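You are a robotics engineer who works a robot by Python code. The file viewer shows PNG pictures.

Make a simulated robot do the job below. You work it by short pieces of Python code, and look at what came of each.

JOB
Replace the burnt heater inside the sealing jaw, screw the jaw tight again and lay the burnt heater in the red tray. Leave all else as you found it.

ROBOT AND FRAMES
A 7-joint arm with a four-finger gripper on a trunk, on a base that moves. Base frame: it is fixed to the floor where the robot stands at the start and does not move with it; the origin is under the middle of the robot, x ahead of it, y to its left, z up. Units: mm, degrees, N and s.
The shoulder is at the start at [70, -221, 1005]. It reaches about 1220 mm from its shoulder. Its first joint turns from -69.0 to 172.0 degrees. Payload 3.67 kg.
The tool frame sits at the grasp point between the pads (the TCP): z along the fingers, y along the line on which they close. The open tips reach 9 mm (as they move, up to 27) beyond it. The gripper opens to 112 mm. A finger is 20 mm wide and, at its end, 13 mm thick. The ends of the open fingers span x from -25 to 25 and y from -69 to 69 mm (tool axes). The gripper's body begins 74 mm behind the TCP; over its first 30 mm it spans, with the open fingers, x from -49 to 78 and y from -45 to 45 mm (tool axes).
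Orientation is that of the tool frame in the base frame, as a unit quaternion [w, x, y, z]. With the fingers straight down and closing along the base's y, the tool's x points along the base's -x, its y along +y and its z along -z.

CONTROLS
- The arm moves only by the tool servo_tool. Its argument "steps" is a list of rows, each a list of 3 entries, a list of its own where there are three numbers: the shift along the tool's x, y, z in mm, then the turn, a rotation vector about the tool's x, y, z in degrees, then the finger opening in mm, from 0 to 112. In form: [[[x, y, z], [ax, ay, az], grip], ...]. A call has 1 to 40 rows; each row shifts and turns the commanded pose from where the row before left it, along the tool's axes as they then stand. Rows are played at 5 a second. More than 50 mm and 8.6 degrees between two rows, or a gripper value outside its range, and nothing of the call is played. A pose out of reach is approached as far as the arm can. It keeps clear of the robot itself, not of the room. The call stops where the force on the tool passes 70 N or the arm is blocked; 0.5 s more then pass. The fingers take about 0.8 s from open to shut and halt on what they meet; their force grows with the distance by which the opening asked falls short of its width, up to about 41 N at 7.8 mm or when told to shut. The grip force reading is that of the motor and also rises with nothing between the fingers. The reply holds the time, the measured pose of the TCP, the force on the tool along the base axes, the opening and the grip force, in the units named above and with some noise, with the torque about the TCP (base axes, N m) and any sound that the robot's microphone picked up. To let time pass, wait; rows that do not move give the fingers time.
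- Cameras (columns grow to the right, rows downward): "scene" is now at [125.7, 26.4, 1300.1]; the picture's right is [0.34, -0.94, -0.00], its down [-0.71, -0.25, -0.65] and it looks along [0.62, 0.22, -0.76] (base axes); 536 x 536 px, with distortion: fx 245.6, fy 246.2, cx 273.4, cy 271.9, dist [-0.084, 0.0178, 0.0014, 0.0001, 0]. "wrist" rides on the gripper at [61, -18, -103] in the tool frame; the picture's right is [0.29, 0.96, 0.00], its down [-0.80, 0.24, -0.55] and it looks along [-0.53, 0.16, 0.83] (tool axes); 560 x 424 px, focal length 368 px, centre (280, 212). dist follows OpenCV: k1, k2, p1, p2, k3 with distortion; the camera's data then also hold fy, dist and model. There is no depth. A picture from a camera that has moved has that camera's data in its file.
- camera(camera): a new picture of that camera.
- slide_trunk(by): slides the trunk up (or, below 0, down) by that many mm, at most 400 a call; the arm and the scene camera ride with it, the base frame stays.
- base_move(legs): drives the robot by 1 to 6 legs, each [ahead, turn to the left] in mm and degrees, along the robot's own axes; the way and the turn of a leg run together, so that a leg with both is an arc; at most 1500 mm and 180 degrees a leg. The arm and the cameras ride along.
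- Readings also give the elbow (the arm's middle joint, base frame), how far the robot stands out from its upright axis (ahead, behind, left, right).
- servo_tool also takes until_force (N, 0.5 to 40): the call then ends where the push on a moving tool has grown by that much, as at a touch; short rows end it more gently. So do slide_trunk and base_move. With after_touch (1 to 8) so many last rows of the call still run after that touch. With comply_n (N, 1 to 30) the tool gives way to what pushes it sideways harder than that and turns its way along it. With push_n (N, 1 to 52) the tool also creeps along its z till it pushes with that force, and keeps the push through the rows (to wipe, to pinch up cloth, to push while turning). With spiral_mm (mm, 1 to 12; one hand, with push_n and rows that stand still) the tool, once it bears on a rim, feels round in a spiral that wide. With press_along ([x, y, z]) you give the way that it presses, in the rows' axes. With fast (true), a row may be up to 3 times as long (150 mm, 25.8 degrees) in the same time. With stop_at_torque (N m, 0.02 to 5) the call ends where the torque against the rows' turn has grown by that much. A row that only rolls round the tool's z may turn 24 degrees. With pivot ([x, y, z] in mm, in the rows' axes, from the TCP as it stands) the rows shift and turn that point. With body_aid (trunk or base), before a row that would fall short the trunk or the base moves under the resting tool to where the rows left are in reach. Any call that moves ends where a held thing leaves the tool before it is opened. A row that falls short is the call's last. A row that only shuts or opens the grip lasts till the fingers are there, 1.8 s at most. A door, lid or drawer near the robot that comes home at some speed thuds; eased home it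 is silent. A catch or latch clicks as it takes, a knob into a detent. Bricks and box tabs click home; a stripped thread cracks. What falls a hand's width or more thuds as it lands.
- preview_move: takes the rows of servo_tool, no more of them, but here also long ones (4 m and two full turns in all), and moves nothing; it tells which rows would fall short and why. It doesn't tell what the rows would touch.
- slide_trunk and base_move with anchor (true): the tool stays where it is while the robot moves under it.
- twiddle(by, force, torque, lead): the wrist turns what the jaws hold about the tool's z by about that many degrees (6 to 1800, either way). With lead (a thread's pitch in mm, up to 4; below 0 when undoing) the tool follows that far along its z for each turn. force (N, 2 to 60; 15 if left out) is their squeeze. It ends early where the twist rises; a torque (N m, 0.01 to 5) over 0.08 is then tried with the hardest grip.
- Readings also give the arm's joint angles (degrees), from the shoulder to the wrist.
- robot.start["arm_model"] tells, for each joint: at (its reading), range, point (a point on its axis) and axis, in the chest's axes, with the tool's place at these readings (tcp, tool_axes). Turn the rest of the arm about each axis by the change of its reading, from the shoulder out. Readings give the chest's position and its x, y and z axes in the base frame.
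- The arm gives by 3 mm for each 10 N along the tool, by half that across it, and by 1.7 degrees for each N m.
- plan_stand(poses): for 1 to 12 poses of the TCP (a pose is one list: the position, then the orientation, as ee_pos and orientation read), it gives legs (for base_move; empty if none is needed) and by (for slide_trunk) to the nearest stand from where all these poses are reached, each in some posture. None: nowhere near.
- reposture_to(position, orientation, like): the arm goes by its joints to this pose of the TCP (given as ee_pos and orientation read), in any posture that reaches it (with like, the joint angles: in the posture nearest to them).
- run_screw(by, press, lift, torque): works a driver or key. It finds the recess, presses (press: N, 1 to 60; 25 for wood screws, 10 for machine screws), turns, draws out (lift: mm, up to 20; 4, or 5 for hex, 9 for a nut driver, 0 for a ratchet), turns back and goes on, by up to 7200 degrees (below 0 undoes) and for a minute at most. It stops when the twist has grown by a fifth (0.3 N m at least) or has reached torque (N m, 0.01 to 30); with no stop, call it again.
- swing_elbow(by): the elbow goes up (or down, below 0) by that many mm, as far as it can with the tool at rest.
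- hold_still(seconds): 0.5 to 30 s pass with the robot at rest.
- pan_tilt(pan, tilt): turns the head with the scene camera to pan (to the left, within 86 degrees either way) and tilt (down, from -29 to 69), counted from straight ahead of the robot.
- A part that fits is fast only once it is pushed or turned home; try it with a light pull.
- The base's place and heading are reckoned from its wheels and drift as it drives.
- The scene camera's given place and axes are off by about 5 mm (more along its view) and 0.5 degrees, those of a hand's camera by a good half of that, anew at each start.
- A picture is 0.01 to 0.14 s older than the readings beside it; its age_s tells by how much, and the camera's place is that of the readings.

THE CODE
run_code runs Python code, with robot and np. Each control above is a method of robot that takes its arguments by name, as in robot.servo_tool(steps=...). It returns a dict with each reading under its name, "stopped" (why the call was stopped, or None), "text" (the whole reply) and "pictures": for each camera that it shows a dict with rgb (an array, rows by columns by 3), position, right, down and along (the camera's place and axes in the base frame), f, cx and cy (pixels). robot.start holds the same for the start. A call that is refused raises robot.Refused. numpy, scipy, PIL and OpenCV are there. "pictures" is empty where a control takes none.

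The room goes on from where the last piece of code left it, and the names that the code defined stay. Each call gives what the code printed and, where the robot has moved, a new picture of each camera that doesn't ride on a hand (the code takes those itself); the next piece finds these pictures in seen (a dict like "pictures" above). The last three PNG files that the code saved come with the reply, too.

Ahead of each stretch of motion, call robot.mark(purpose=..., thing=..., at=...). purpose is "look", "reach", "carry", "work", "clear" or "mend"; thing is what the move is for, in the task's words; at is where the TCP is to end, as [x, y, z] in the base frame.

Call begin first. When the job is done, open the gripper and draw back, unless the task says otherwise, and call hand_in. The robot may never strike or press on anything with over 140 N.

Request:
begin()

```text
The code runs in /workdir/runs/start0.
t: 0.0
ee_pos: [605.5, -189.0, 1118.3]
orientation: [-0.001, 0.0, 1.0, 0.001]
wrist_force: [-0.6, -0.1, 0.0]
moment: [0.01, 0.04, 0.0]
width: 112.0
grip_force: 0.0
joint angles: [169.6, 20.2, 20.9, 110.0, -24.1, -68.8, 27.6]
elbow: [193.6, -387.2, 1481.3]
trunk travel left (down, up): [-453.0, 387.0]
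robot x, y, heading: [3.9, -1.7, -0.1]
stands out: [669.0, 280.0, 300.0, 475.0]
chest position: [0.3, -1.8, 1004.5]
chest axes: [[1.0, 0.0, -0.0001], [0.0, 1.0, 0.0004], [0.0001, -0.0004, 1.0]]
head pan, tilt: [19.6, 49.1]
at 0 s; pictures: scene
```

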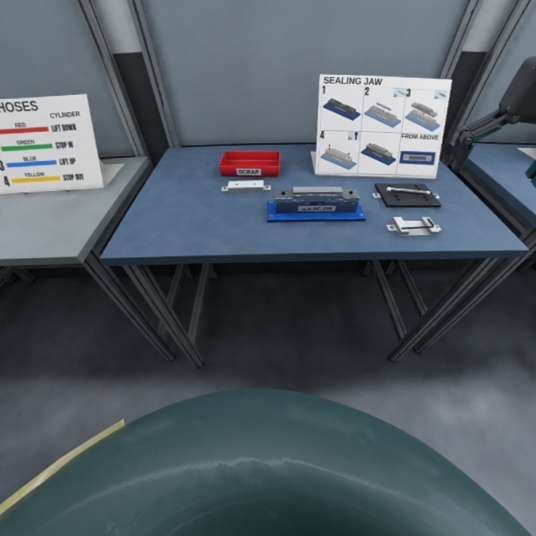

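```python
import numpy as np, cv2
from PIL import Image
s=robot.start
for k,v in s.items():
    if k!='pictures': print(k,v)
for c,p in s['pictures'].items():
    print(c,{k:v for k,v in p.items() if k!='rgb'})
p=robot.camera(camera='scene')['pictures']['scene']
im=Image.fromarray(p['rgb'])
im.crop((200,60,470,260)).resize((1350,1000),Image.LANCZOS).save('a.png')
w=robot.camera(camera='wrist')['pictures']['wrist']
print({k:v for k,v in w.items() if k!='rgb'})
Image.fromarray(w['rgb']).save('w.png')
```

```text
stopped None
text t: 0.0
ee_pos: [605.5, -189.0, 1118.3]
orientation: [-0.001, 0.0, 1.0, 0.001]
wrist_force: [-0.6, -0.1, 0.0]
moment: [0.01, 0.04, 0.0]
width: 112.0
grip_force: 0.0
joint angles: [169.6, 20.2, 20.9, 110.0, -24.1, -68.8, 27.6]
elbow: [193.6, -387.2, 1481.3]
trunk travel left (down, up): [-453.0, 387.0]
robot x, y, heading: [3.9, -1.7, -0.1]
stands out: [669.0, 280.0, 300.0, 475.0]
chest position: [0.3, -1.8, 1004.5]
chest axes: [[1.0, 0.0, -0.0001], [0.0, 1.0, 0.0004], [0.0001, -0.0004, 1.0]]
head pan, tilt: [19.6, 49.1]
t 0.0
ee_pos [605.5, -189.0, 1118.3]
orientation [-0.001, 0.0, 1.0, 0.001]
wrist_force [-0.6, -0.1, 0.0]
moment [0.01, 0.04, 0.0]
width 112.0
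grip_force 0.0
joint angles [169.6, 20.2, 20.9, 110.0, -24.1, -68.8, 27.6]
elbow [193.6, -387.2, 1481.3]
trunk travel left (down, up) [-453.0, 387.0]
robot x, y, heading [3.9, -1.7, -0.1]
stands out [669.0, 280.0, 300.0, 475.0]
chest position [0.3, -1.8, 1004.5]
chest axes [[1.0, 0.0, -0.0001], [0.0, 1.0, 0.0004], [0.0001, -0.0004, 1.0]]
head pan, tilt [19.6, 49.1]
arm_model {'at': [169.6, 20.15, 20.86, 110.0, -24.11, -68.83, 27.57], 'range': [[-66.0, 170.0], [-23.0, 147.0], [-147.0, 147.0], [2.0, 144.0], [-164.0, 164.0], [-115.0, 115.0], [-172.0, 172.0]], 'point': [[69.9, -135.8, 0.1], [69.9, -221.1, 0.2], [96.3, -274.8, 144.2], [192.4, -387.9, 478.6], [336.9, -329.2, 454.3], [606.7, -188.3, 336.4], [606.7, -188.3, 281.4]], 'axis': [[0.0, -1.0, 0.0004], [0.9836, -0.0001, -0.1805], [0.1694, -0.3442, 0.9235], [-0.2921, 0.8774, 0.3806], [0.8265, 0.4318, -0.3611], [0.4632, -0.8863, 0.0003], [0.0002, -0.0002, -1.0]], 'slides': [False, False, False, False, False, False, False], 'tcp': [606.7, -188.3, 114.9], 'tool_axes': [[-1.0, -0.0004, -0.0002], [-0.0004, 1.0, -0.0002], [0.0002, -0.0002, -1.0]]}
scene {'position': array([ 125.7,   26.4, 1300.1]), 'right': array([ 3.350e-01, -9.422e-01, -4.000e-04]), 'down': array([-0.7126, -0.2531, -0.6543]), 'along': array([ 0.6164,  0.2195, -0.7562]), 'f': 245.6, 'cx': 273.4, 'cy': 271.9, 'fy': 246.2, 'dist': array([-0.084 ,  0.0178,  0.0014,  0.0001,  0.    ]), 'model': 'radial', 'age_s': 0.03}
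wrist {'position': array([ 547.9, -208.8, 1222.9]), 'right': array([-0.2887,  0.9574,  0.0018]), 'down': array([0.7977, 0.2395, 0.5534]), 'along': array([ 0.5294,  0.1611, -0.833 ]), 'f': 368.1, 'cx': 280.0, 'cy': 212.0, 'age_s': 0.048}
{'position': array([ 547.9, -208.8, 1222.9]), 'right': array([-0.2887,  0.9574,  0.0018]), 'down': array([0.7977, 0.2395, 0.5534]), 'along': array([ 0.5294,  0.1611, -0.833 ]), 'f': 368.1, 'cx': 280.0, 'cy': 212.0, 'age_s': 0.048}
at 0 s; pictures: a.png, w.png
```

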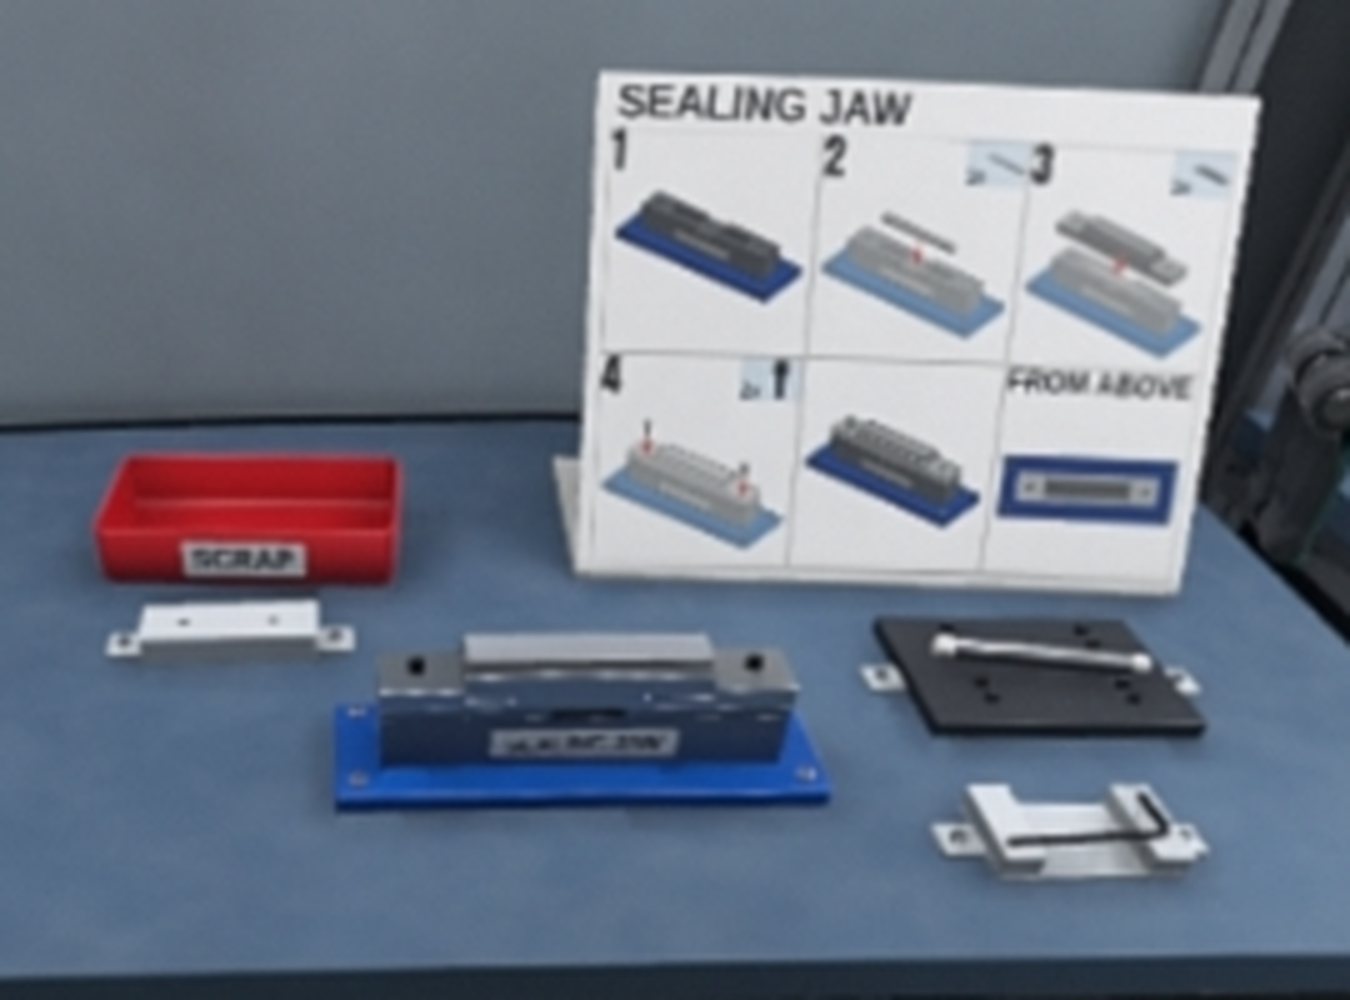

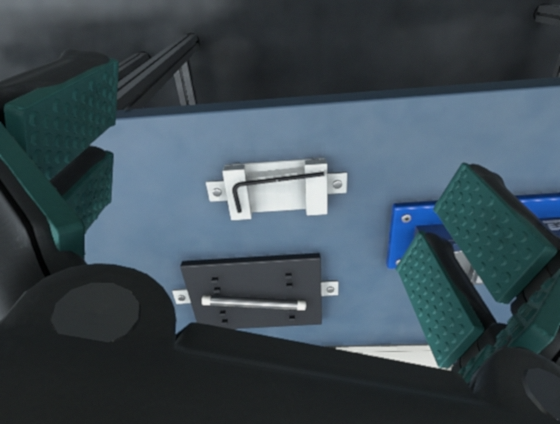

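```python
from scipy.spatial.transform import Rotation as Rot
np.set_printoptions(precision=2,suppress=True)
def snap(cam,n=6):
    ps=[robot.camera(camera=cam)['pictures'][cam] for i in range(n)]
    p=dict(ps[-1]); p['rgb']=np.mean([q['rgb'].astype(float) for q in ps],0).round().astype(np.uint8)
    for k in ['position','right','down','along']: p[k]=np.mean([q[k] for q in ps],0)
    return p
def KD(p):
    K=np.array([[p['f'],0,p['cx']],[0,p.get('fy',p['f']),p['cy']],[0,0,1.]])
    D=np.array(p.get('dist',np.zeros(5)),float)
    return K,D
def ray(p,u,v):
    K,D=KD(p)
    x,y=cv2.undistortPoints(np.array([[[u,v]]],float),K,D)[0,0]
    d=x*p['right']+y*p['down']+p['along']
    return np.array(p['position'],float),d/np.linalg.norm(d)
def onz(p,u,v,z):
    o,d=ray(p,u,v); return o+d*(z-o[2])/d[2]
def proj(p,P):
    K,D=KD(p); P=np.atleast_2d(P).astype(float)
    R=np.array([p['right'],p['down'],p['along']])
    Q=(P-p['position'])@R.T
    return cv2.projectPoints(Q,np.zeros(3),np.zeros(3),K,D)[0][:,0]
def tri(obs):
    A=np.zeros((3,3));b=np.zeros(3);rs=[]
    for p,u,v in obs:
        o,d=ray(p,u,v);M=np.eye(3)-np.outer(d,d);A+=M;b+=M@o;rs.append((o,M))
    X=np.linalg.solve(A,b)
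    return X,[round(float(np.linalg.norm(M@(X-o))),2) for o,M in rs]
from PIL import ImageDraw
def crop(p,box,sc,name,pts=None,grid=10,gamma=1.0):
    x0,y0,x1,y1=box
    a=p['rgb']
    if gamma!=1: a=(255*(a/255.)**gamma).astype(np.uint8)
    im=Image.fromarray(a).crop(box).resize((int((x1-x0)*sc),int((y1-y0)*sc)),Image.BICUBIC)
    d=ImageDraw.Draw(im)
    if grid:
        for x in range((x0//grid+1)*grid,x1,grid):
            X=(x-x0+.5)*sc; d.line([X,0,X,8],fill='yellow'); d.text((X-8,9),str(x),fill='yellow')
        for y in range((y0//grid+1)*grid,y1,grid):
            Y=(y-y0+.5)*sc; d.line([0,Y,8,Y],fill='yellow'); d.text((10,Y-5),str(y),fill='yellow')
    if pts is not None:
        for u,v in pts:
            X=(u-x0+.5)*sc;Y=(v-y0+.5)*sc
            d.ellipse([X-2,Y-2,X+2,Y+2],fill='red')
    im.save(name)
S0=snap('scene',12);W0=snap('wrist',12)
crop(S0,(360,170,460,245),12,'a.png')
crop(W0,(160,140,460,350),4,'b.png',grid=20)
crop(S0,(210,140,380,235),8,'c.png')
```

```text
at 0 s; pictures: a.png, b.png, c.png
```

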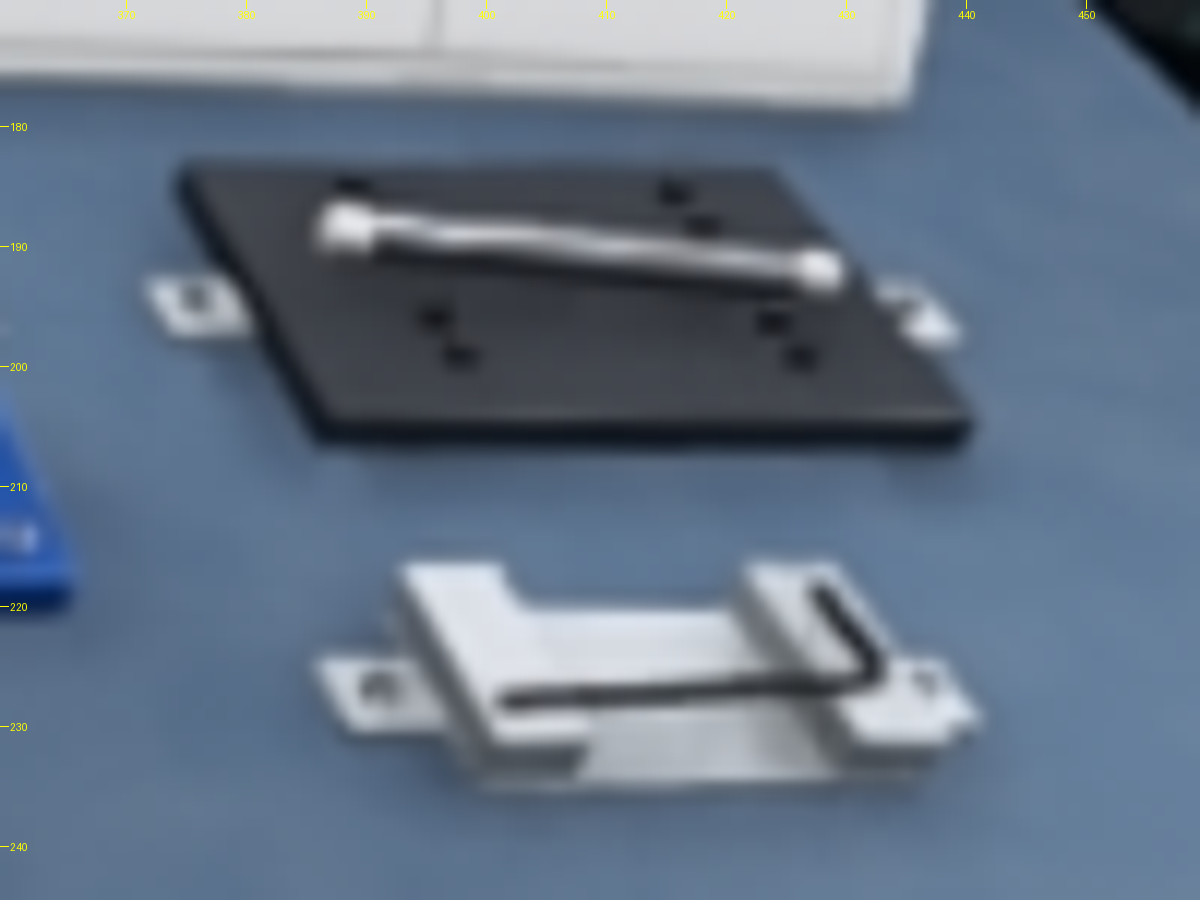

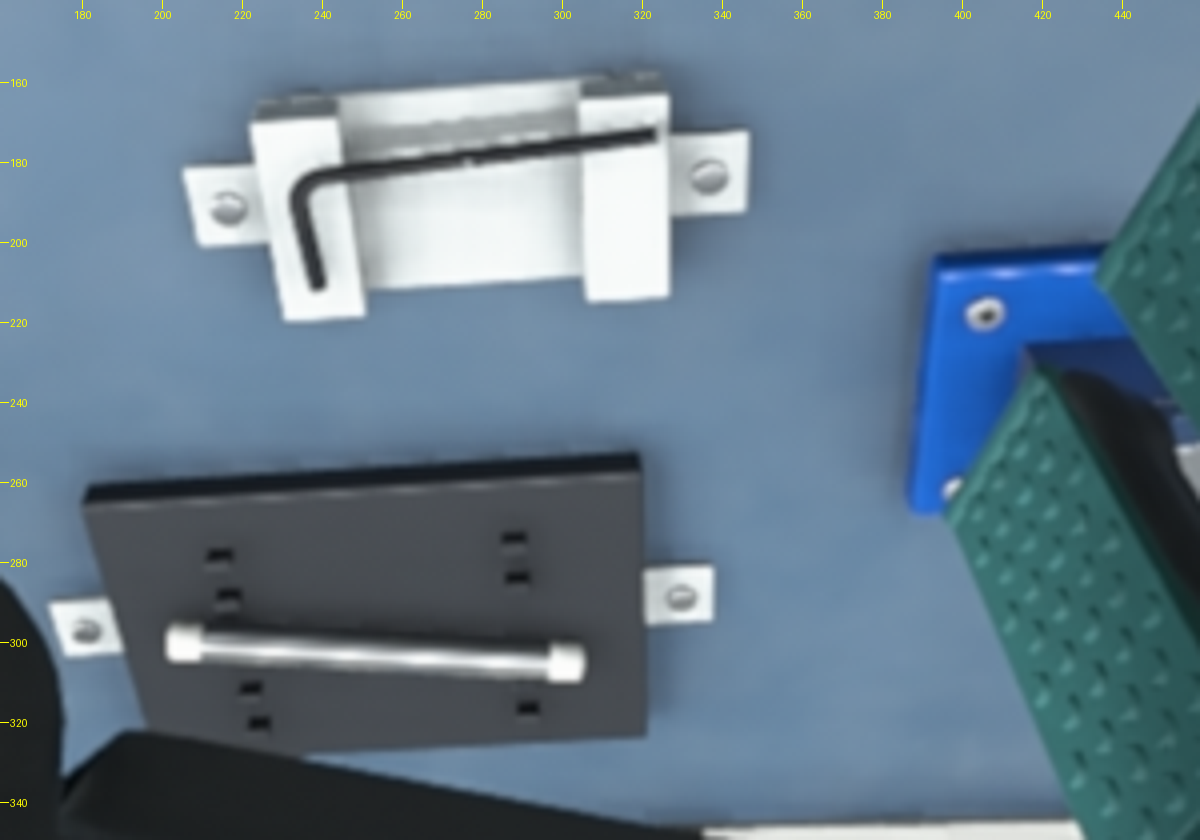

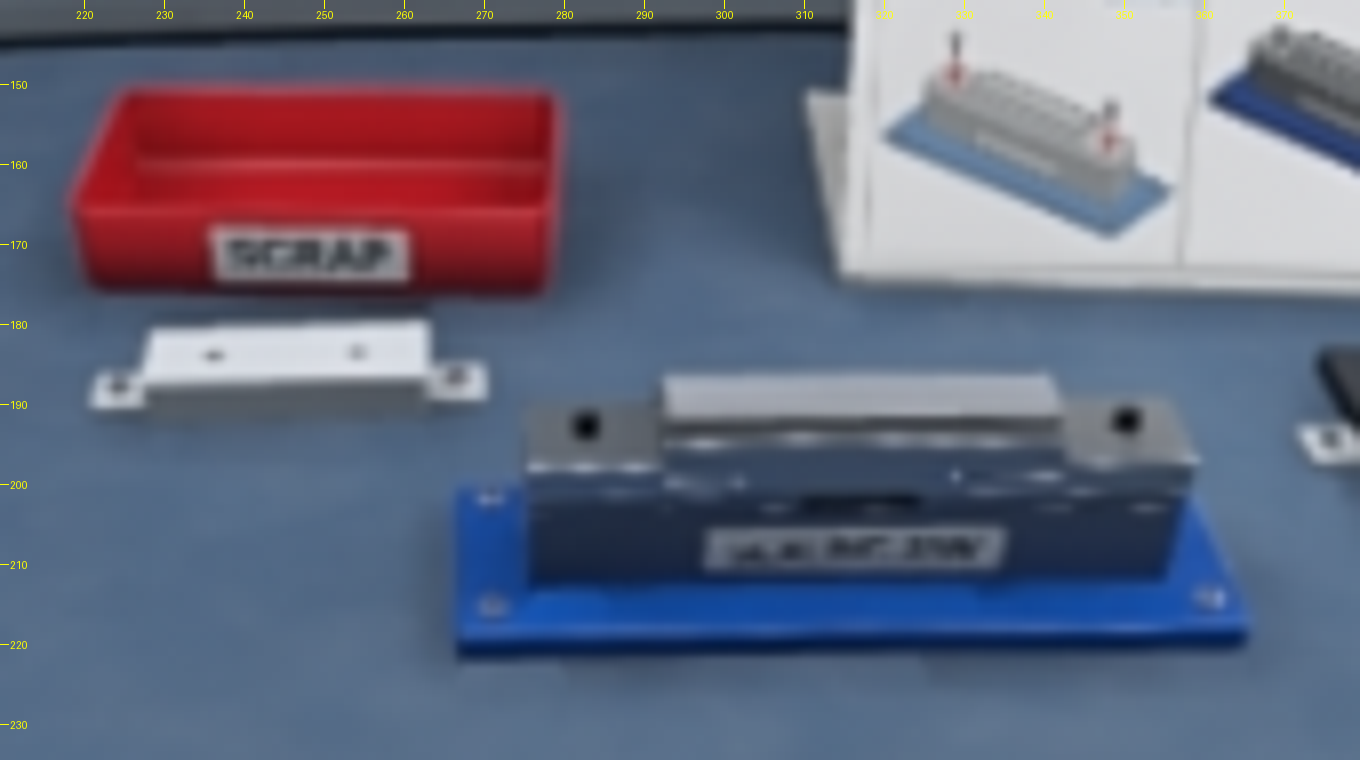

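```python
def sa(X,Y): return (S0,360+X/12-.5,170+Y/12-.5)
def wb(X,Y): return (W0,160+X/4-.5,140+Y/4-.5)
def sc(X,Y): return (S0,210+X/8-.5,140+Y/8-.5)
T={'keytip':[sa(497,702),wb(657,134)],'keyshort':[sa(815,585),wb(318,290)],'keybend':[sa(878,678),wb(305,184)],
'restscrewL':[sa(380,688),wb(709,176)],'restscrewR':[sa(930,687),wb(228,208)],
'restTL_far':[sa(400,565),wb(669,296)],'restTL_near':[sa(495,742),wb(668,95)],'restTR_far':[sa(835,565),wb(284,321)],'restTR_near':[sa(950,742),wb(251,123)],
'heatL':[sa(345,224),wb(567,662)],'heatR':[sa(820,270),wb(183,643)],
'plateNL':[sa(318,420),wb(640,470)],'plateNR':[sa(975,420),wb(83,503)],'plateFL':[sa(180,162),wb(647,737)],
'plscrewL':[sa(196,298),wb(681,597)],'bluescrew':[sc(1208,597),wb(985,314)],'blueNR':[sc(1249,628),wb(935,268)]}
for k,o in T.items(): print(k,*tri(o))
```

```text
keytip [ 693.67 -119.59  908.48] [1.37, 1.37]
keyshort [ 756.94 -187.72  913.98] [1.11, 1.11]
keybend [ 727.46 -198.43  913.78] [0.23, 0.23]
restscrewL [707.11 -98.98 895.87] [1.62, 1.62]
restscrewR [ 745.46 -215.52  903.28] [0.35, 0.35]
restTL_far [738.12 -99.11 907.13] [2.08, 2.08]
restTL_near [ 684.37 -120.14  905.24] [1.03, 1.03]
restTR_far [ 769.97 -193.83  912.16] [1.04, 1.04]
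restTR_near [ 717.49 -214.6   908.92] [0.12, 0.12]
heatL [871.13 -81.72 913.91] [4.23, 4.23]
heatR [ 886.98 -196.53  920.58] [2.64, 2.64]
plateNL [803.3  -81.77 898.92] [3.31, 3.31]
plateNR [ 848.51 -233.91  911.21] [1.7, 1.7]
plateFL [908.92 -40.79 902.78] [4.11, 4.11]
plscrewL [850.63 -50.33 897.03] [4.19, 4.19]
bluescrew [722.72 -14.6  902.57] [2.74, 2.74]
blueNR [716.2  -30.72 897.84] [3.35, 3.35]
at 0 s; pictures: none, as the robot has not moved
```

```python
crop(S0,(310,68,460,185),9,'a.png',grid=0)
crop(W0,(0,0,560,424),2.5,'b.png',grid=20,gamma=0.7)
zt=893
for n,(u,v,z) in dict(tabNL=(101,257,zt),tabNR=(528,250,zt),tabFL=(168,148,zt),blueNL=(267,218.5,zt+8),blueNR=(365.5,218,zt+8),blueFL=(266.5,200,zt+8),jawNLb=(275.7,212.3,zt+8),jawNRb=(355,211.5,zt+8),
  trayNL=(220.5,175.5,zt),trayNR=(277.5,175.5,zt),holdNL=(227.5,191.5,zt),holdNR=(263,190.5,zt),signL=(314,175,zt),signR=(435,178,zt)).items():
    print(n,onz(S0,u,v,z))
for z in (935,940,945,950,955):
    print(z,onz(S0,275,197.5,z),onz(S0,358.5,196.5,z),onz(S0,282.3,192.3,z+3),onz(S0,350.4,191.6,z+3))
```

```text
tabNL [363.32 553.7  893.  ]
tabNR [ 750.97 -452.9   893.  ]
tabFL [952.66 786.41 893.  ]
blueNL [621.97 221.11 901.  ]
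blueNR [715.87 -28.01 901.  ]
blueFL [704.22 253.57 901.  ]
jawNLb [656.01 208.46 901.  ]
jawNRb [735.9    2.75 901.  ]
trayNL [805.91 459.84 893.  ]
trayNR [868.29 275.89 893.  ]
holdNL [720.9  389.82 893.  ]
holdNR [762.07 287.25 893.  ]
signL [914.68 160.25 893.  ]
signR [1060.13 -245.28  893.  ]
935 [673.9  216.92 935.  ] [758.9    3.86 935.  ] [700.7  205.09 938.  ] [770.97  28.33 938.  ]
940 [666.39 214.31 940.  ] [750.23   4.17 940.  ] [692.76 202.62 943.  ] [762.06  28.3  943.  ]
945 [658.89 211.7  945.  ] [741.56   4.48 945.  ] [684.82 200.16 948.  ] [753.15  28.28 948.  ]
950 [651.38 209.09 950.  ] [732.88   4.79 950.  ] [676.88 197.69 953.  ] [744.24  28.25 953.  ]
955 [643.87 206.48 955.  ] [724.21   5.1  955.  ] [668.94 195.22 958.  ] [735.33  28.22 958.  ]
at 0 s; pictures: a.png, b.png
```

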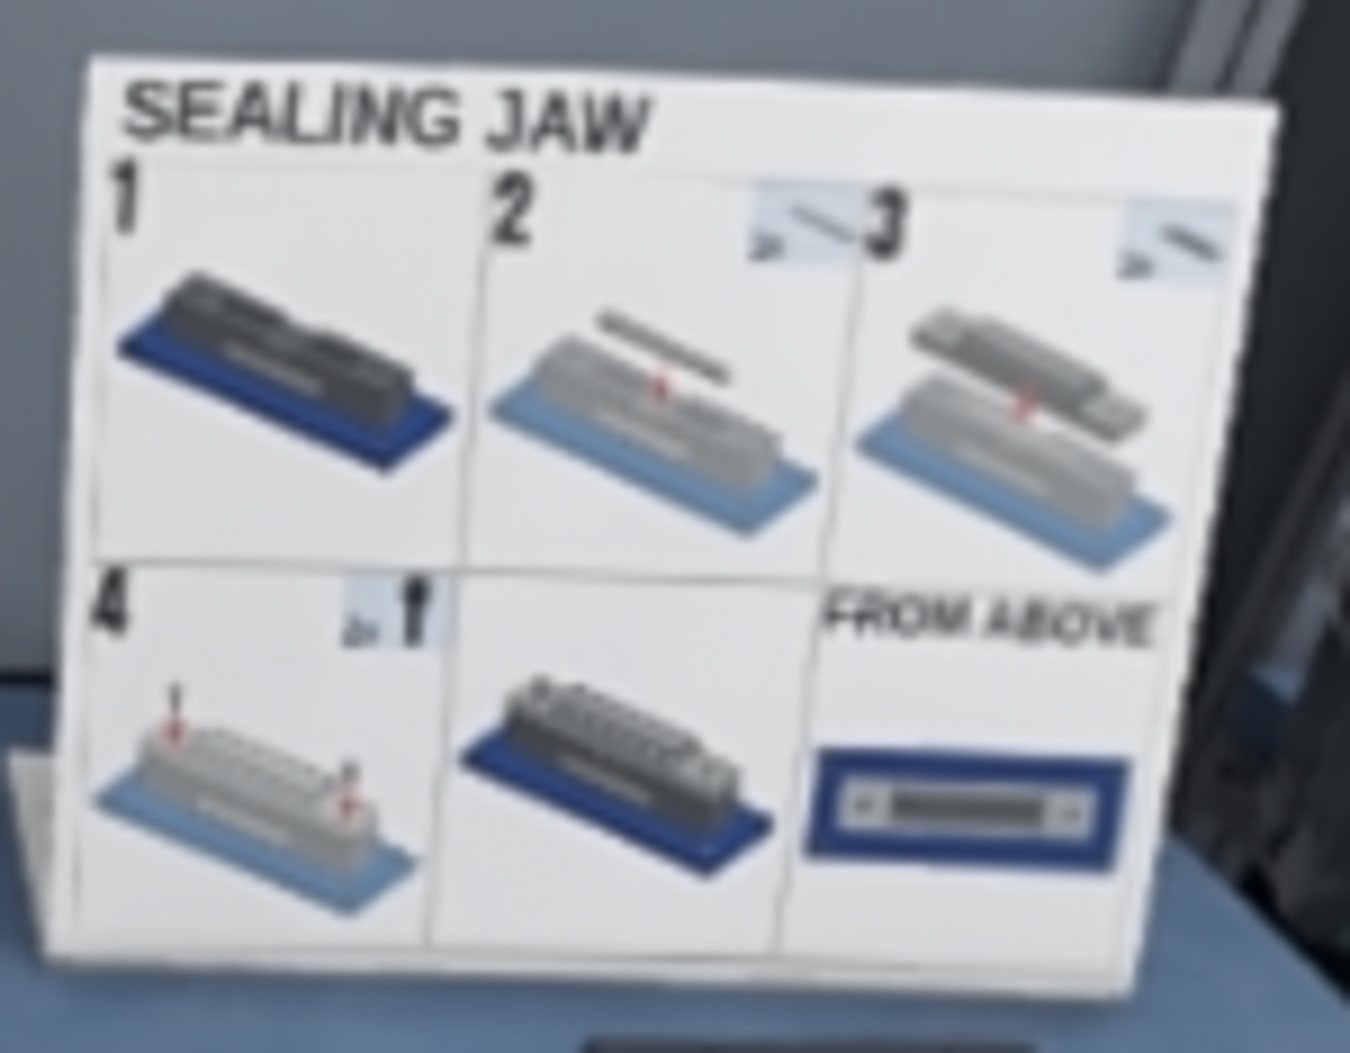

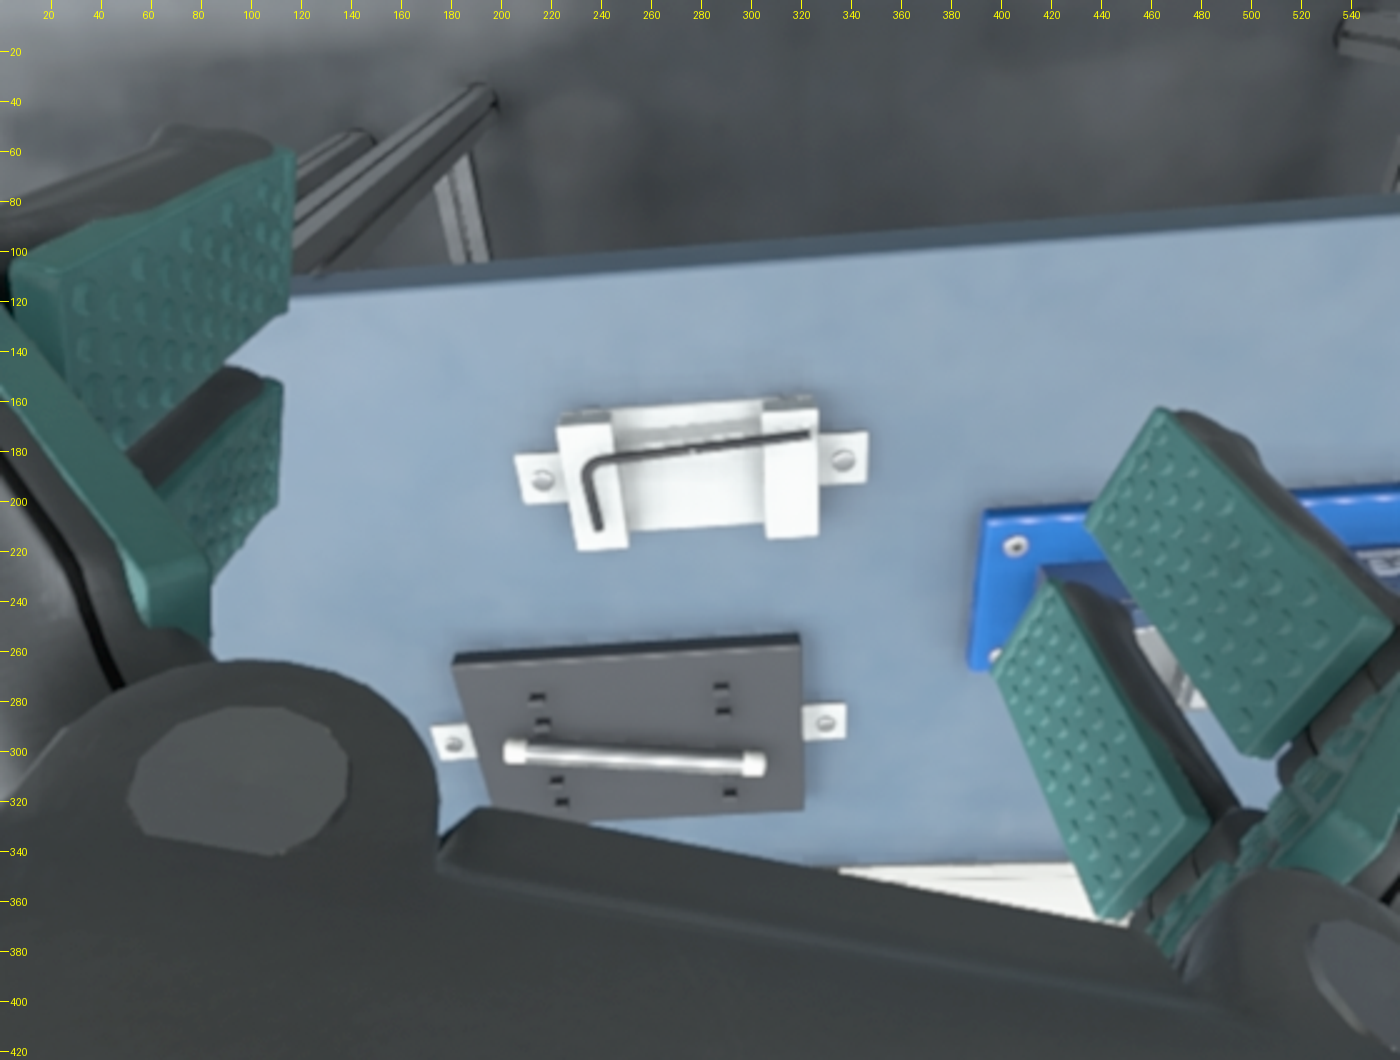

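```python
def q2R(q): return Rot.from_quat([q[1],q[2],q[3],q[0]]).as_matrix()
def R2q(R):
    q=Rot.from_matrix(R).as_quat(); return [q[3],q[0],q[1],q[2]]
R0=q2R(s['orientation']);P0=np.array(s['ee_pos'])
CT=dict(W0); CT['position']=R0.T@(W0['position']-P0)
for k in ['right','down','along']: CT[k]=R0.T@W0[k]
np.set_printoptions(precision=4)
print({k:v for k,v in CT.items() if k!='rgb'})
np.set_printoptions(precision=2)
def onplane(p,u,v,P,n):
    o,d=ray(p,u,v); n=np.array(n,float); return o+d*((np.array(P)-o)@n)/(d@n)
for X,Y in [(1160,408),(1086,522),(1250,755),(1375,622),(1050,581),(993,668),(1100,915),(1200,822)]:
    print(onplane(CT,X/2.5-.5,Y/2.5-.5,[0,56,0],[0,1,0]))
for X,Y in [(294,152),(288,312),(283,383),(277,502),(30,275)]:
    print(onplane(CT,X/2.5-.5,Y/2.5-.5,[0,-56,0],[0,1,0]))
r=robot.camera(camera='wrist'); print(r['text'], r.keys())
```

```text
{'position': array([  57.8091,  -19.5909, -104.524 ]), 'right': array([0.2887, 0.9574, 0.0007]), 'down': array([-0.7966,  0.2406, -0.5545]), 'along': array([-0.5311,  0.1594,  0.8323]), 'f': 368.1, 'cx': 280.0, 'cy': 212.0, 'age_s': 0.048}
[22.74 56.    8.88]
[ 3.23 56.    9.16]
[  4.86  56.   -37.65]
[ 23.76  56.   -38.  ]
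[-7.82 56.    8.81]
[-26.75  56.     9.17]
[-24.9   56.   -37.15]
[ -4.95  56.   -38.64]
[ 24.69 -56.     1.72]
[  5.51 -56.     2.55]
[ -4.01 -56.     2.14]
[-22.51 -56.     2.29]
[ 26.57 -56.   -45.27]
taken dict_keys(['stopped', 'text', 'taken', 'pictures'])
at 0 s; pictures: none, as the robot has not moved
```

```python
ang=np.radians(21.0); n=np.array([np.cos(ang),np.sin(ang),0]); l=np.array([-np.sin(ang),np.cos(ang),0]); Z=np.array([0,0,1.])
def unit(v): v=np.array(v,float); return v/np.linalg.norm(v)
def frame(x,z):
    z=unit(z); x=unit(np.array(x,float)-z*(np.array(x,float)@z)); return np.array([x,np.cross(z,x),z]).T
def rv(axis,deg): return Rot.from_rotvec(unit(axis)*np.radians(deg)).as_matrix()
ST={'r':s,'grip':112.}
LOG=[]
def upd(r,show=True):
    ST['r']=r; LOG.append({k:v for k,v in r.items() if k!='pictures'})
    if show:
        print({k:r.get(k) for k in ['t','ee_pos','orientation','wrist_force','moment','width','grip_force','joint angles','stopped']})
        known=('t:','ee_pos','orientation','wrist_force','moment','width','grip_force','joint angles','elbow','trunk travel','robot x','stands out','chest','head pan')
        ex=[x for x in r['text'].split('\n') if not x.startswith(known)]
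        if ex: print('   >>',ex)
    return r
def cur(): return np.array(ST['r']['ee_pos'],float),q2R(ST['r']['orientation'])
def rows_from(P,R,poses):
    rows=[]
    for Q,S,g in poses:
        rows.append([[float(x) for x in R.T@(Q-P)],[float(x) for x in np.degrees(Rot.from_matrix(R.T@S).as_rotvec())],float(g)]); P,R=Q,S
    return rows
def interp(P,R,g0,Q,S,g1,dmm=35,ddeg=8):
    w=Rot.from_matrix(R.T@S).as_rotvec()
    N=max(1,int(np.ceil(max(np.linalg.norm(Q-P)/dmm,np.degrees(np.linalg.norm(w))/ddeg))))
    return [(P+(Q-P)*t,R@Rot.from_rotvec(w*t).as_matrix(),g0+(g1-g0)*t) for t in np.arange(1,N+1)/N]
def path(wps,dmm=35,ddeg=8,start=None):
    P,R=start if start else cur(); g=ST['grip']; out=[];P_,R_=P,R
    for w in wps:
        Q,S,g1=w[:3]; Q=np.array(Q,float); g1=g if g1 is None else g1
        out+=interp(P_,R_,g,Q,S,g1,w[3] if len(w)>3 else dmm,ddeg); P_,R_,g=Q,S,g1
    return rows_from(P,R,out)
def servo(rows,show=True,**kw):
    r=robot.servo_tool(steps=rows,**kw); ST['grip']=rows[-1][2]; return upd(r,show)
def go(wps,dmm=35,ddeg=8,**kw): return servo(path(wps,dmm,ddeg),**kw)
def prev(wps):
    P,R=cur(); r=robot.preview_move(steps=rows_from(P,R,[(np.array(w[0],float),w[1],50) for w in wps])); print(r['text'])
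Rk=frame(-l,.5*n-.866*Z); K0=np.array([712,-162,912.])
Rv=frame(-n,-Z)
Ru=frame(l,.866*n-.5*Z)
sR=np.array([748,28,955.]); sL=np.array([681,199,955.])
tipT=np.array([41,-26,37.])
wp=[(K0-90*Rk[:,2],Rk),(K0-22*Rk[:,2],Rk),(K0-22*Rk[:,2]+80*Z,Rk),([690,-60,1060],Rv),(sR-Ru@tipT,Ru)]
for a in (-40,0,40): wp.append((sR-rv(Z,a)@Ru@tipT,rv(Z,a)@Ru))
for a in (-30,0,60): wp.append((sL-rv(Z,a)@Ru@tipT,rv(Z,a)@Ru))
prev(wp)
poses=[list(w[0])+R2q(w[1]) for w in wp[1:2]+wp[5:]]+[[879,-139,935]+R2q(frame(l,-Z)),[750,340,945]+R2q(Rv),[880,385,935]+R2q(frame(l,-Z))]
print(robot.plan_stand(poses=[[float(x) for x in p] for p in poses])['text'])
print(robot.plan_stand(poses=[[float(x) for x in p] for p in poses[:-1]])['text'])
```

```text
would fall short: row 6, 9, 10 (row 6: joint 6, 7 at its end (1 is at the shoulder); short by 5.0 mm and 6.0 degrees; another posture of the arm reaches the last pose; with body_aid the robot looks for a place from which the rows are in reach)
legs: [[0.0, 63.4], [167.7, 0.0], [0.0, -63.4]]
by: 0.0
legs: [[0.0, 45.0], [106.1, 0.0], [0.0, -45.0]]
by: 0.0
at 0 s; pictures: scene
```

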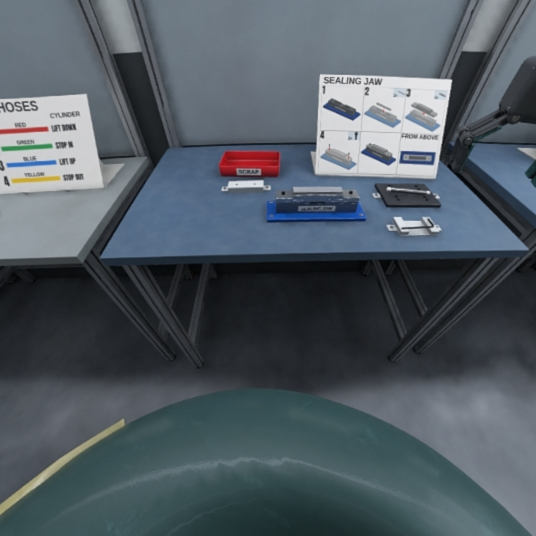

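```python
from scipy.optimize import least_squares
AM=s['arm_model']; RG=np.array(AM['range'])
def fk(q,all=False):
    R=np.eye(3);t=np.zeros(3);pts=[]
    for i in range(7):
        p=np.array(AM['point'][i]);pts.append(R@p+t)
        Ri=rv(AM['axis'][i],q[i]-AM['at'][i]); t=R@(p-Ri@p)+t; R=R@Ri
    out=(R@np.array(AM['tcp'])+t,R@np.array(AM['tool_axes']).T)
    return out+(pts,) if all else out
def ik(P,R,q0,C,H):
    Rc=rv(Z,H);P=Rc.T@(np.array(P)-C);R=Rc.T@R
    def f(q):
        p,r=fk(q); return np.r_[p-P,300*Rot.from_matrix(r.T@R).as_rotvec(),0.01*(q-q0)*np.array([2,2,2,1,1,1,.3])]
    o=least_squares(f,np.clip(q0,RG[:,0]+.01,RG[:,1]-.01),bounds=(RG[:,0],RG[:,1])); return o.x,np.linalg.norm(o.fun[:6])
tests=[('key',K0-22*Rk[:,2],Rk),('vertR',sR+25*Z,Rv)]+[('R%d'%a,sR-rv(Z,a)@Ru@tipT,rv(Z,a)@Ru) for a in (130,90,50,20)]+[('L%d'%a,sL-rv(Z,a)@Ru@tipT,rv(Z,a)@Ru) for a in (50,90,130)]+[('vertL',sL+25*Z,Rv),('hold',[750,340,945],Rv),('tray',[880,385,935],frame(-l,-Z)),('heat',[879,-139,935],frame(-l,-Z))]
for C,H in [([39,7,1004.5],21),([39,7,1150],21),([78,14,1150],21)]:
    q=np.array(AM['at']);print(C,H)
    for nm,P,R in tests:
        q,e=ik(P,R,q,np.array(C),H); print('  ',nm,q.round(0),round(e,1))
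```

```text
[39, 7, 1004.5] 21
   key [170.  86.  26. 137. -99. -78. -39.] 0.0
   vertR [145.  42.  41. 110. -55. -73.  46.] 0.0
   R130 [128.  42.  41.  85.  -2. -93. -21.] 0.0
   R90 [137.  59.  39. 102.  -8. -58.   4.] 0.0
   R50 [148.  74.  38. 123. -60. -27.  72.] 0.0
   R20 [ 149.   74.   40.  136. -122.  -42.  148.] 0.0
   L50 [ 139.   53.   45.  128. -104.  -15.  129.] 0.0
   L90 [ 140.   39.   33.  108. -163.   42.  172.] 0.0
   L130 [ 132.   23.   33.   88. -164.   82.  153.] 0.0
   vertL [ 162.  -23.    1.  107. -153.   55.  172.] 3.3
   hold [ 148.  -23.    2.   90. -150.   57.  172.] 49.9
   tray [ 130.  -21.   -2.   59. -164.   70.  100.] 0.0
   heat [ 146.   -2.  -26.   98. -160.   53.   56.] 0.0
[39, 7, 1150] 21
   key [ 166.   52.   -9.  139. -123.  -33.   -9.] 0.0
   vertR [144.  29.  22. 115. -51. -49.  42.] 0.0
   R130 [124.  34.  25.  86.   5. -85. -39.] 0.0
   R90 [135.  49.  19. 103.  13. -51. -24.] 0.0
   R50 [148.  62.  13. 124.  15.  -7. -10.] 0.0
   R20 [149.  61.  14. 137.  11.  32.  12.] 0.0
   L50 [132.  46.  32. 129.  -9.  14.  27.] 0.0
   L90 [124.  43.  39. 109.   9. -34. -13.] 0.0
   L130 [117.  28.  42.  89.   3. -73. -27.] 0.0
   vertL [132.  23.  44. 111. -58. -56.  63.] 0.0
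   hold [121.   9.  46.  89. -52. -59.  56.] 0.0
   tray [112.   3.  46.  62. -48. -67. -49.] 0.0
   heat [135.  50.  25. 100. -65. -61. -62.] 0.0
[78, 14, 1150] 21
   key [ 170.   51.  -14.  144. -128.  -33.   -4.] 1.4
   vertR [147.  29.  21. 120. -52. -46.  45.] 0.0
   R130 [127.  35.  23.  93.   5. -81. -39.] 0.0
   R90 [139.  50.  16. 109.  13. -49. -25.] 0.0
   R50 [154.  63.   8. 129.  16.  -4. -11.] 0.0
   R20 [153.  62.  10. 142.  10.  35.  12.] 0.0
   L50 [135.  45.  29. 134. -13.  18.  31.] 0.0
   L90 [126.  44.  37. 115.  10. -31. -14.] 0.0
   L130 [119.  29.  41.  95.   4. -69. -27.] 0.0
   vertL [134.  22.  44. 117. -59. -54.  67.] 0.0
   hold [123.   9.  46.  95. -53. -56.  60.] 0.0
   tray [115.   5.  46.  71. -49. -64. -44.] 0.0
   heat [140.  50.  20. 107. -65. -59. -60.] 0.0
at 0 s; pictures: none, as the robot has not moved
```

```python
robot.mark(purpose='reach',thing='sealing jaw',at=[643,42,1118])
r=upd(robot.base_move(legs=[[10,21]]))
print(r['text'])
robot.mark(purpose='look',thing='sealing jaw',at=r['ee_pos'])
r=upd(robot.pan_tilt(pan=-10,tilt=35))
S1=snap('scene',8);W1=snap('wrist',16)
crop(W1,(0,0,560,424),2.5,'b.png',grid=20,gamma=0.8)
```

```text
{'t': 1.6, 'ee_pos': [644.7, 46.6, 1118.8], 'orientation': [0.0, -0.185, 0.983, -0.001], 'wrist_force': [-0.4, -0.1, 0.5], 'moment': [0.01, 0.0, -0.01], 'width': 112.0, 'grip_force': 0.0, 'joint angles': [169.6, 20.2, 20.8, 110.0, -24.1, -68.9, 27.5], 'stopped': None}
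t: 1.6
ee_pos: [644.7, 46.6, 1118.8]
orientation: [0.0, -0.185, 0.983, -0.001]
wrist_force: [-0.4, -0.1, 0.5]
moment: [0.01, 0.0, -0.01]
width: 112.0
grip_force: 0.0
joint angles: [169.6, 20.2, 20.8, 110.0, -24.1, -68.9, 27.5]
elbow: [330.7, -289.0, 1481.0]
trunk travel left (down, up): [-453.0, 387.0]
robot x, y, heading: [7.6, 4.3, 21.4]
stands out: [669.0, 280.0, 300.0, 475.0]
chest position: [9.1, 1.4, 1004.7]
chest axes: [[0.9309, 0.3654, 0.0001], [-0.3654, 0.9309, 0.0008], [0.0002, -0.0007, 1.0]]
head pan, tilt: [19.6, 49.1]
{'t': 3.0, 'ee_pos': [644.6, 47.0, 1118.6], 'orientation': [0.0, -0.185, 0.983, 0.0], 'wrist_force': [0.3, 0.2, 0.1], 'moment': [-0.03, 0.02, 0.02], 'width': 112.0, 'grip_force': 0.1, 'joint angles': [169.6, 20.1, 20.8, 110.0, -24.1, -68.8, 27.5], 'stopped': None}
at 3 s; pictures: scene, b.png
```

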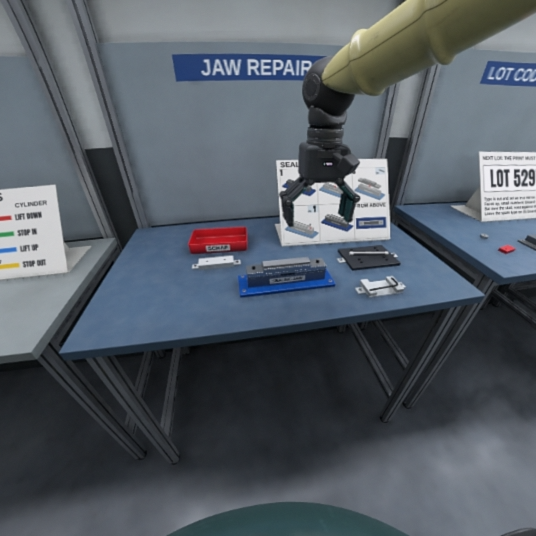

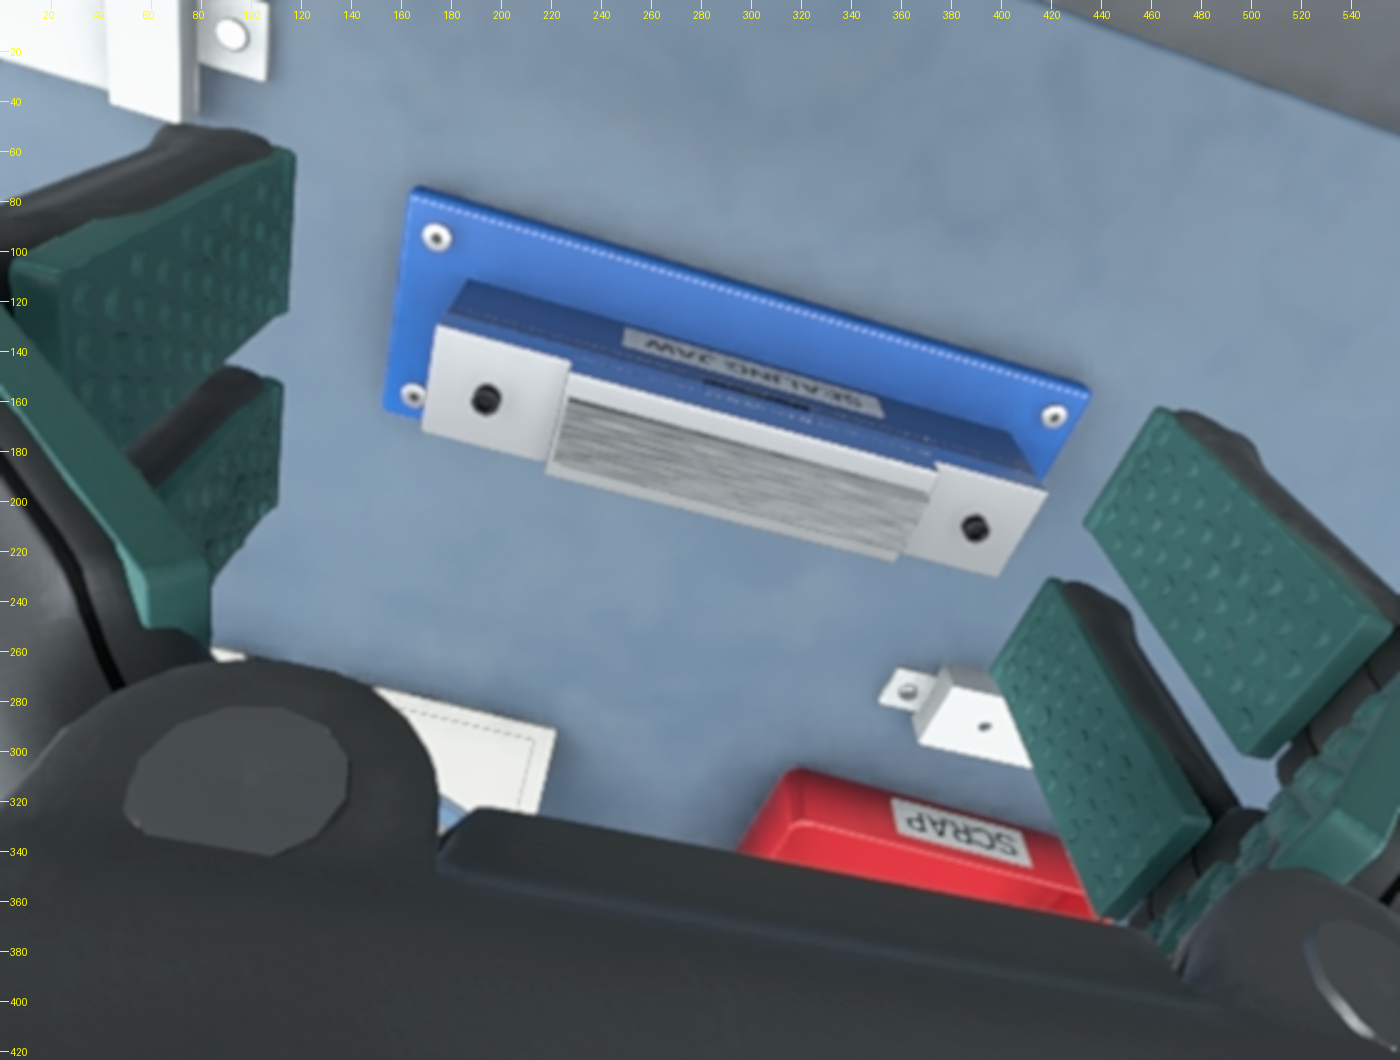

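```python
crop(W1,(160,120,240,200),12,'a.png',gamma=0.5)
crop(W1,(350,170,430,250),12,'b.png',gamma=0.5)
P,R=cur()
print(R.T@(W1['position']-P),[R.T@W1[k] for k in ['right','down','along']])
for i in range(4):
    w=robot.camera(camera='wrist')['pictures']['wrist']; print(w['position'],w['along']*100,w['rgb'][100,300])
def w25(p,X,Y): return (p,X/2.5-.5,Y/2.5-.5)
for k,(X,Y) in dict(sR=(486,401),sL=(976,530),NR=(438,323),FR=(421,431),NL=(1049,492),FL=(998,577),nr=(571,361),nl=(935,463)).items():
    p=onz(*w25(W1,X,Y),950 if k[0]!='s' else 955); print(k,p,p@n,p@l)
print(tri([w25(W1,437,237),wb(985,314)]),tri([w25(W1,232,34),wb(709,176)]))
```

```text
[  61.04  -19.44 -104.1 ] [array([ 0.29,  0.96, -0.  ]), array([-0.8 ,  0.24, -0.55]), array([-0.53,  0.16,  0.83])]
[ 594.8    6.7 1222.7] [ 43.37  34.3  -83.33] [106 128 150]
[ 594.8    6.7 1222.7] [ 43.37  34.3  -83.33] [114 137 159]
[ 594.8    6.7 1222.7] [ 43.37  34.3  -83.33] [106 127 148]
[ 594.8    6.7 1222.7] [ 43.37  34.3  -83.33] [108 130 151]
sR [737.32  32.05 955.  ] 699.830422777086 -234.31372592742875
sL [674.52 192.   955.  ] 698.529039373584 -62.481428529122105
NR [726.24   7.2  950.  ] 680.5815441319645 -253.54201146542277
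FR [762.73  21.22 950.  ] 719.669282571254 -253.52790274089904
NL [649.62 203.55 950.  ] 679.4184013279377 -42.77355461156745
FL [685.2  217.35 950.  ] 717.5799107225621 -42.64083921231162
nr [711.33  46.5  950.  ] 680.7514076099536 -211.50681205030955
nl [665.97 164.13 950.  ] 680.5522008381031 -85.42881393341968
(array([727.86,  -8.96, 888.5 ]), [0.24, 0.24]) (array([714.16, -94.97, 879.38]), [0.23, 0.23])
at 3 s; pictures: a.png, b.png
```

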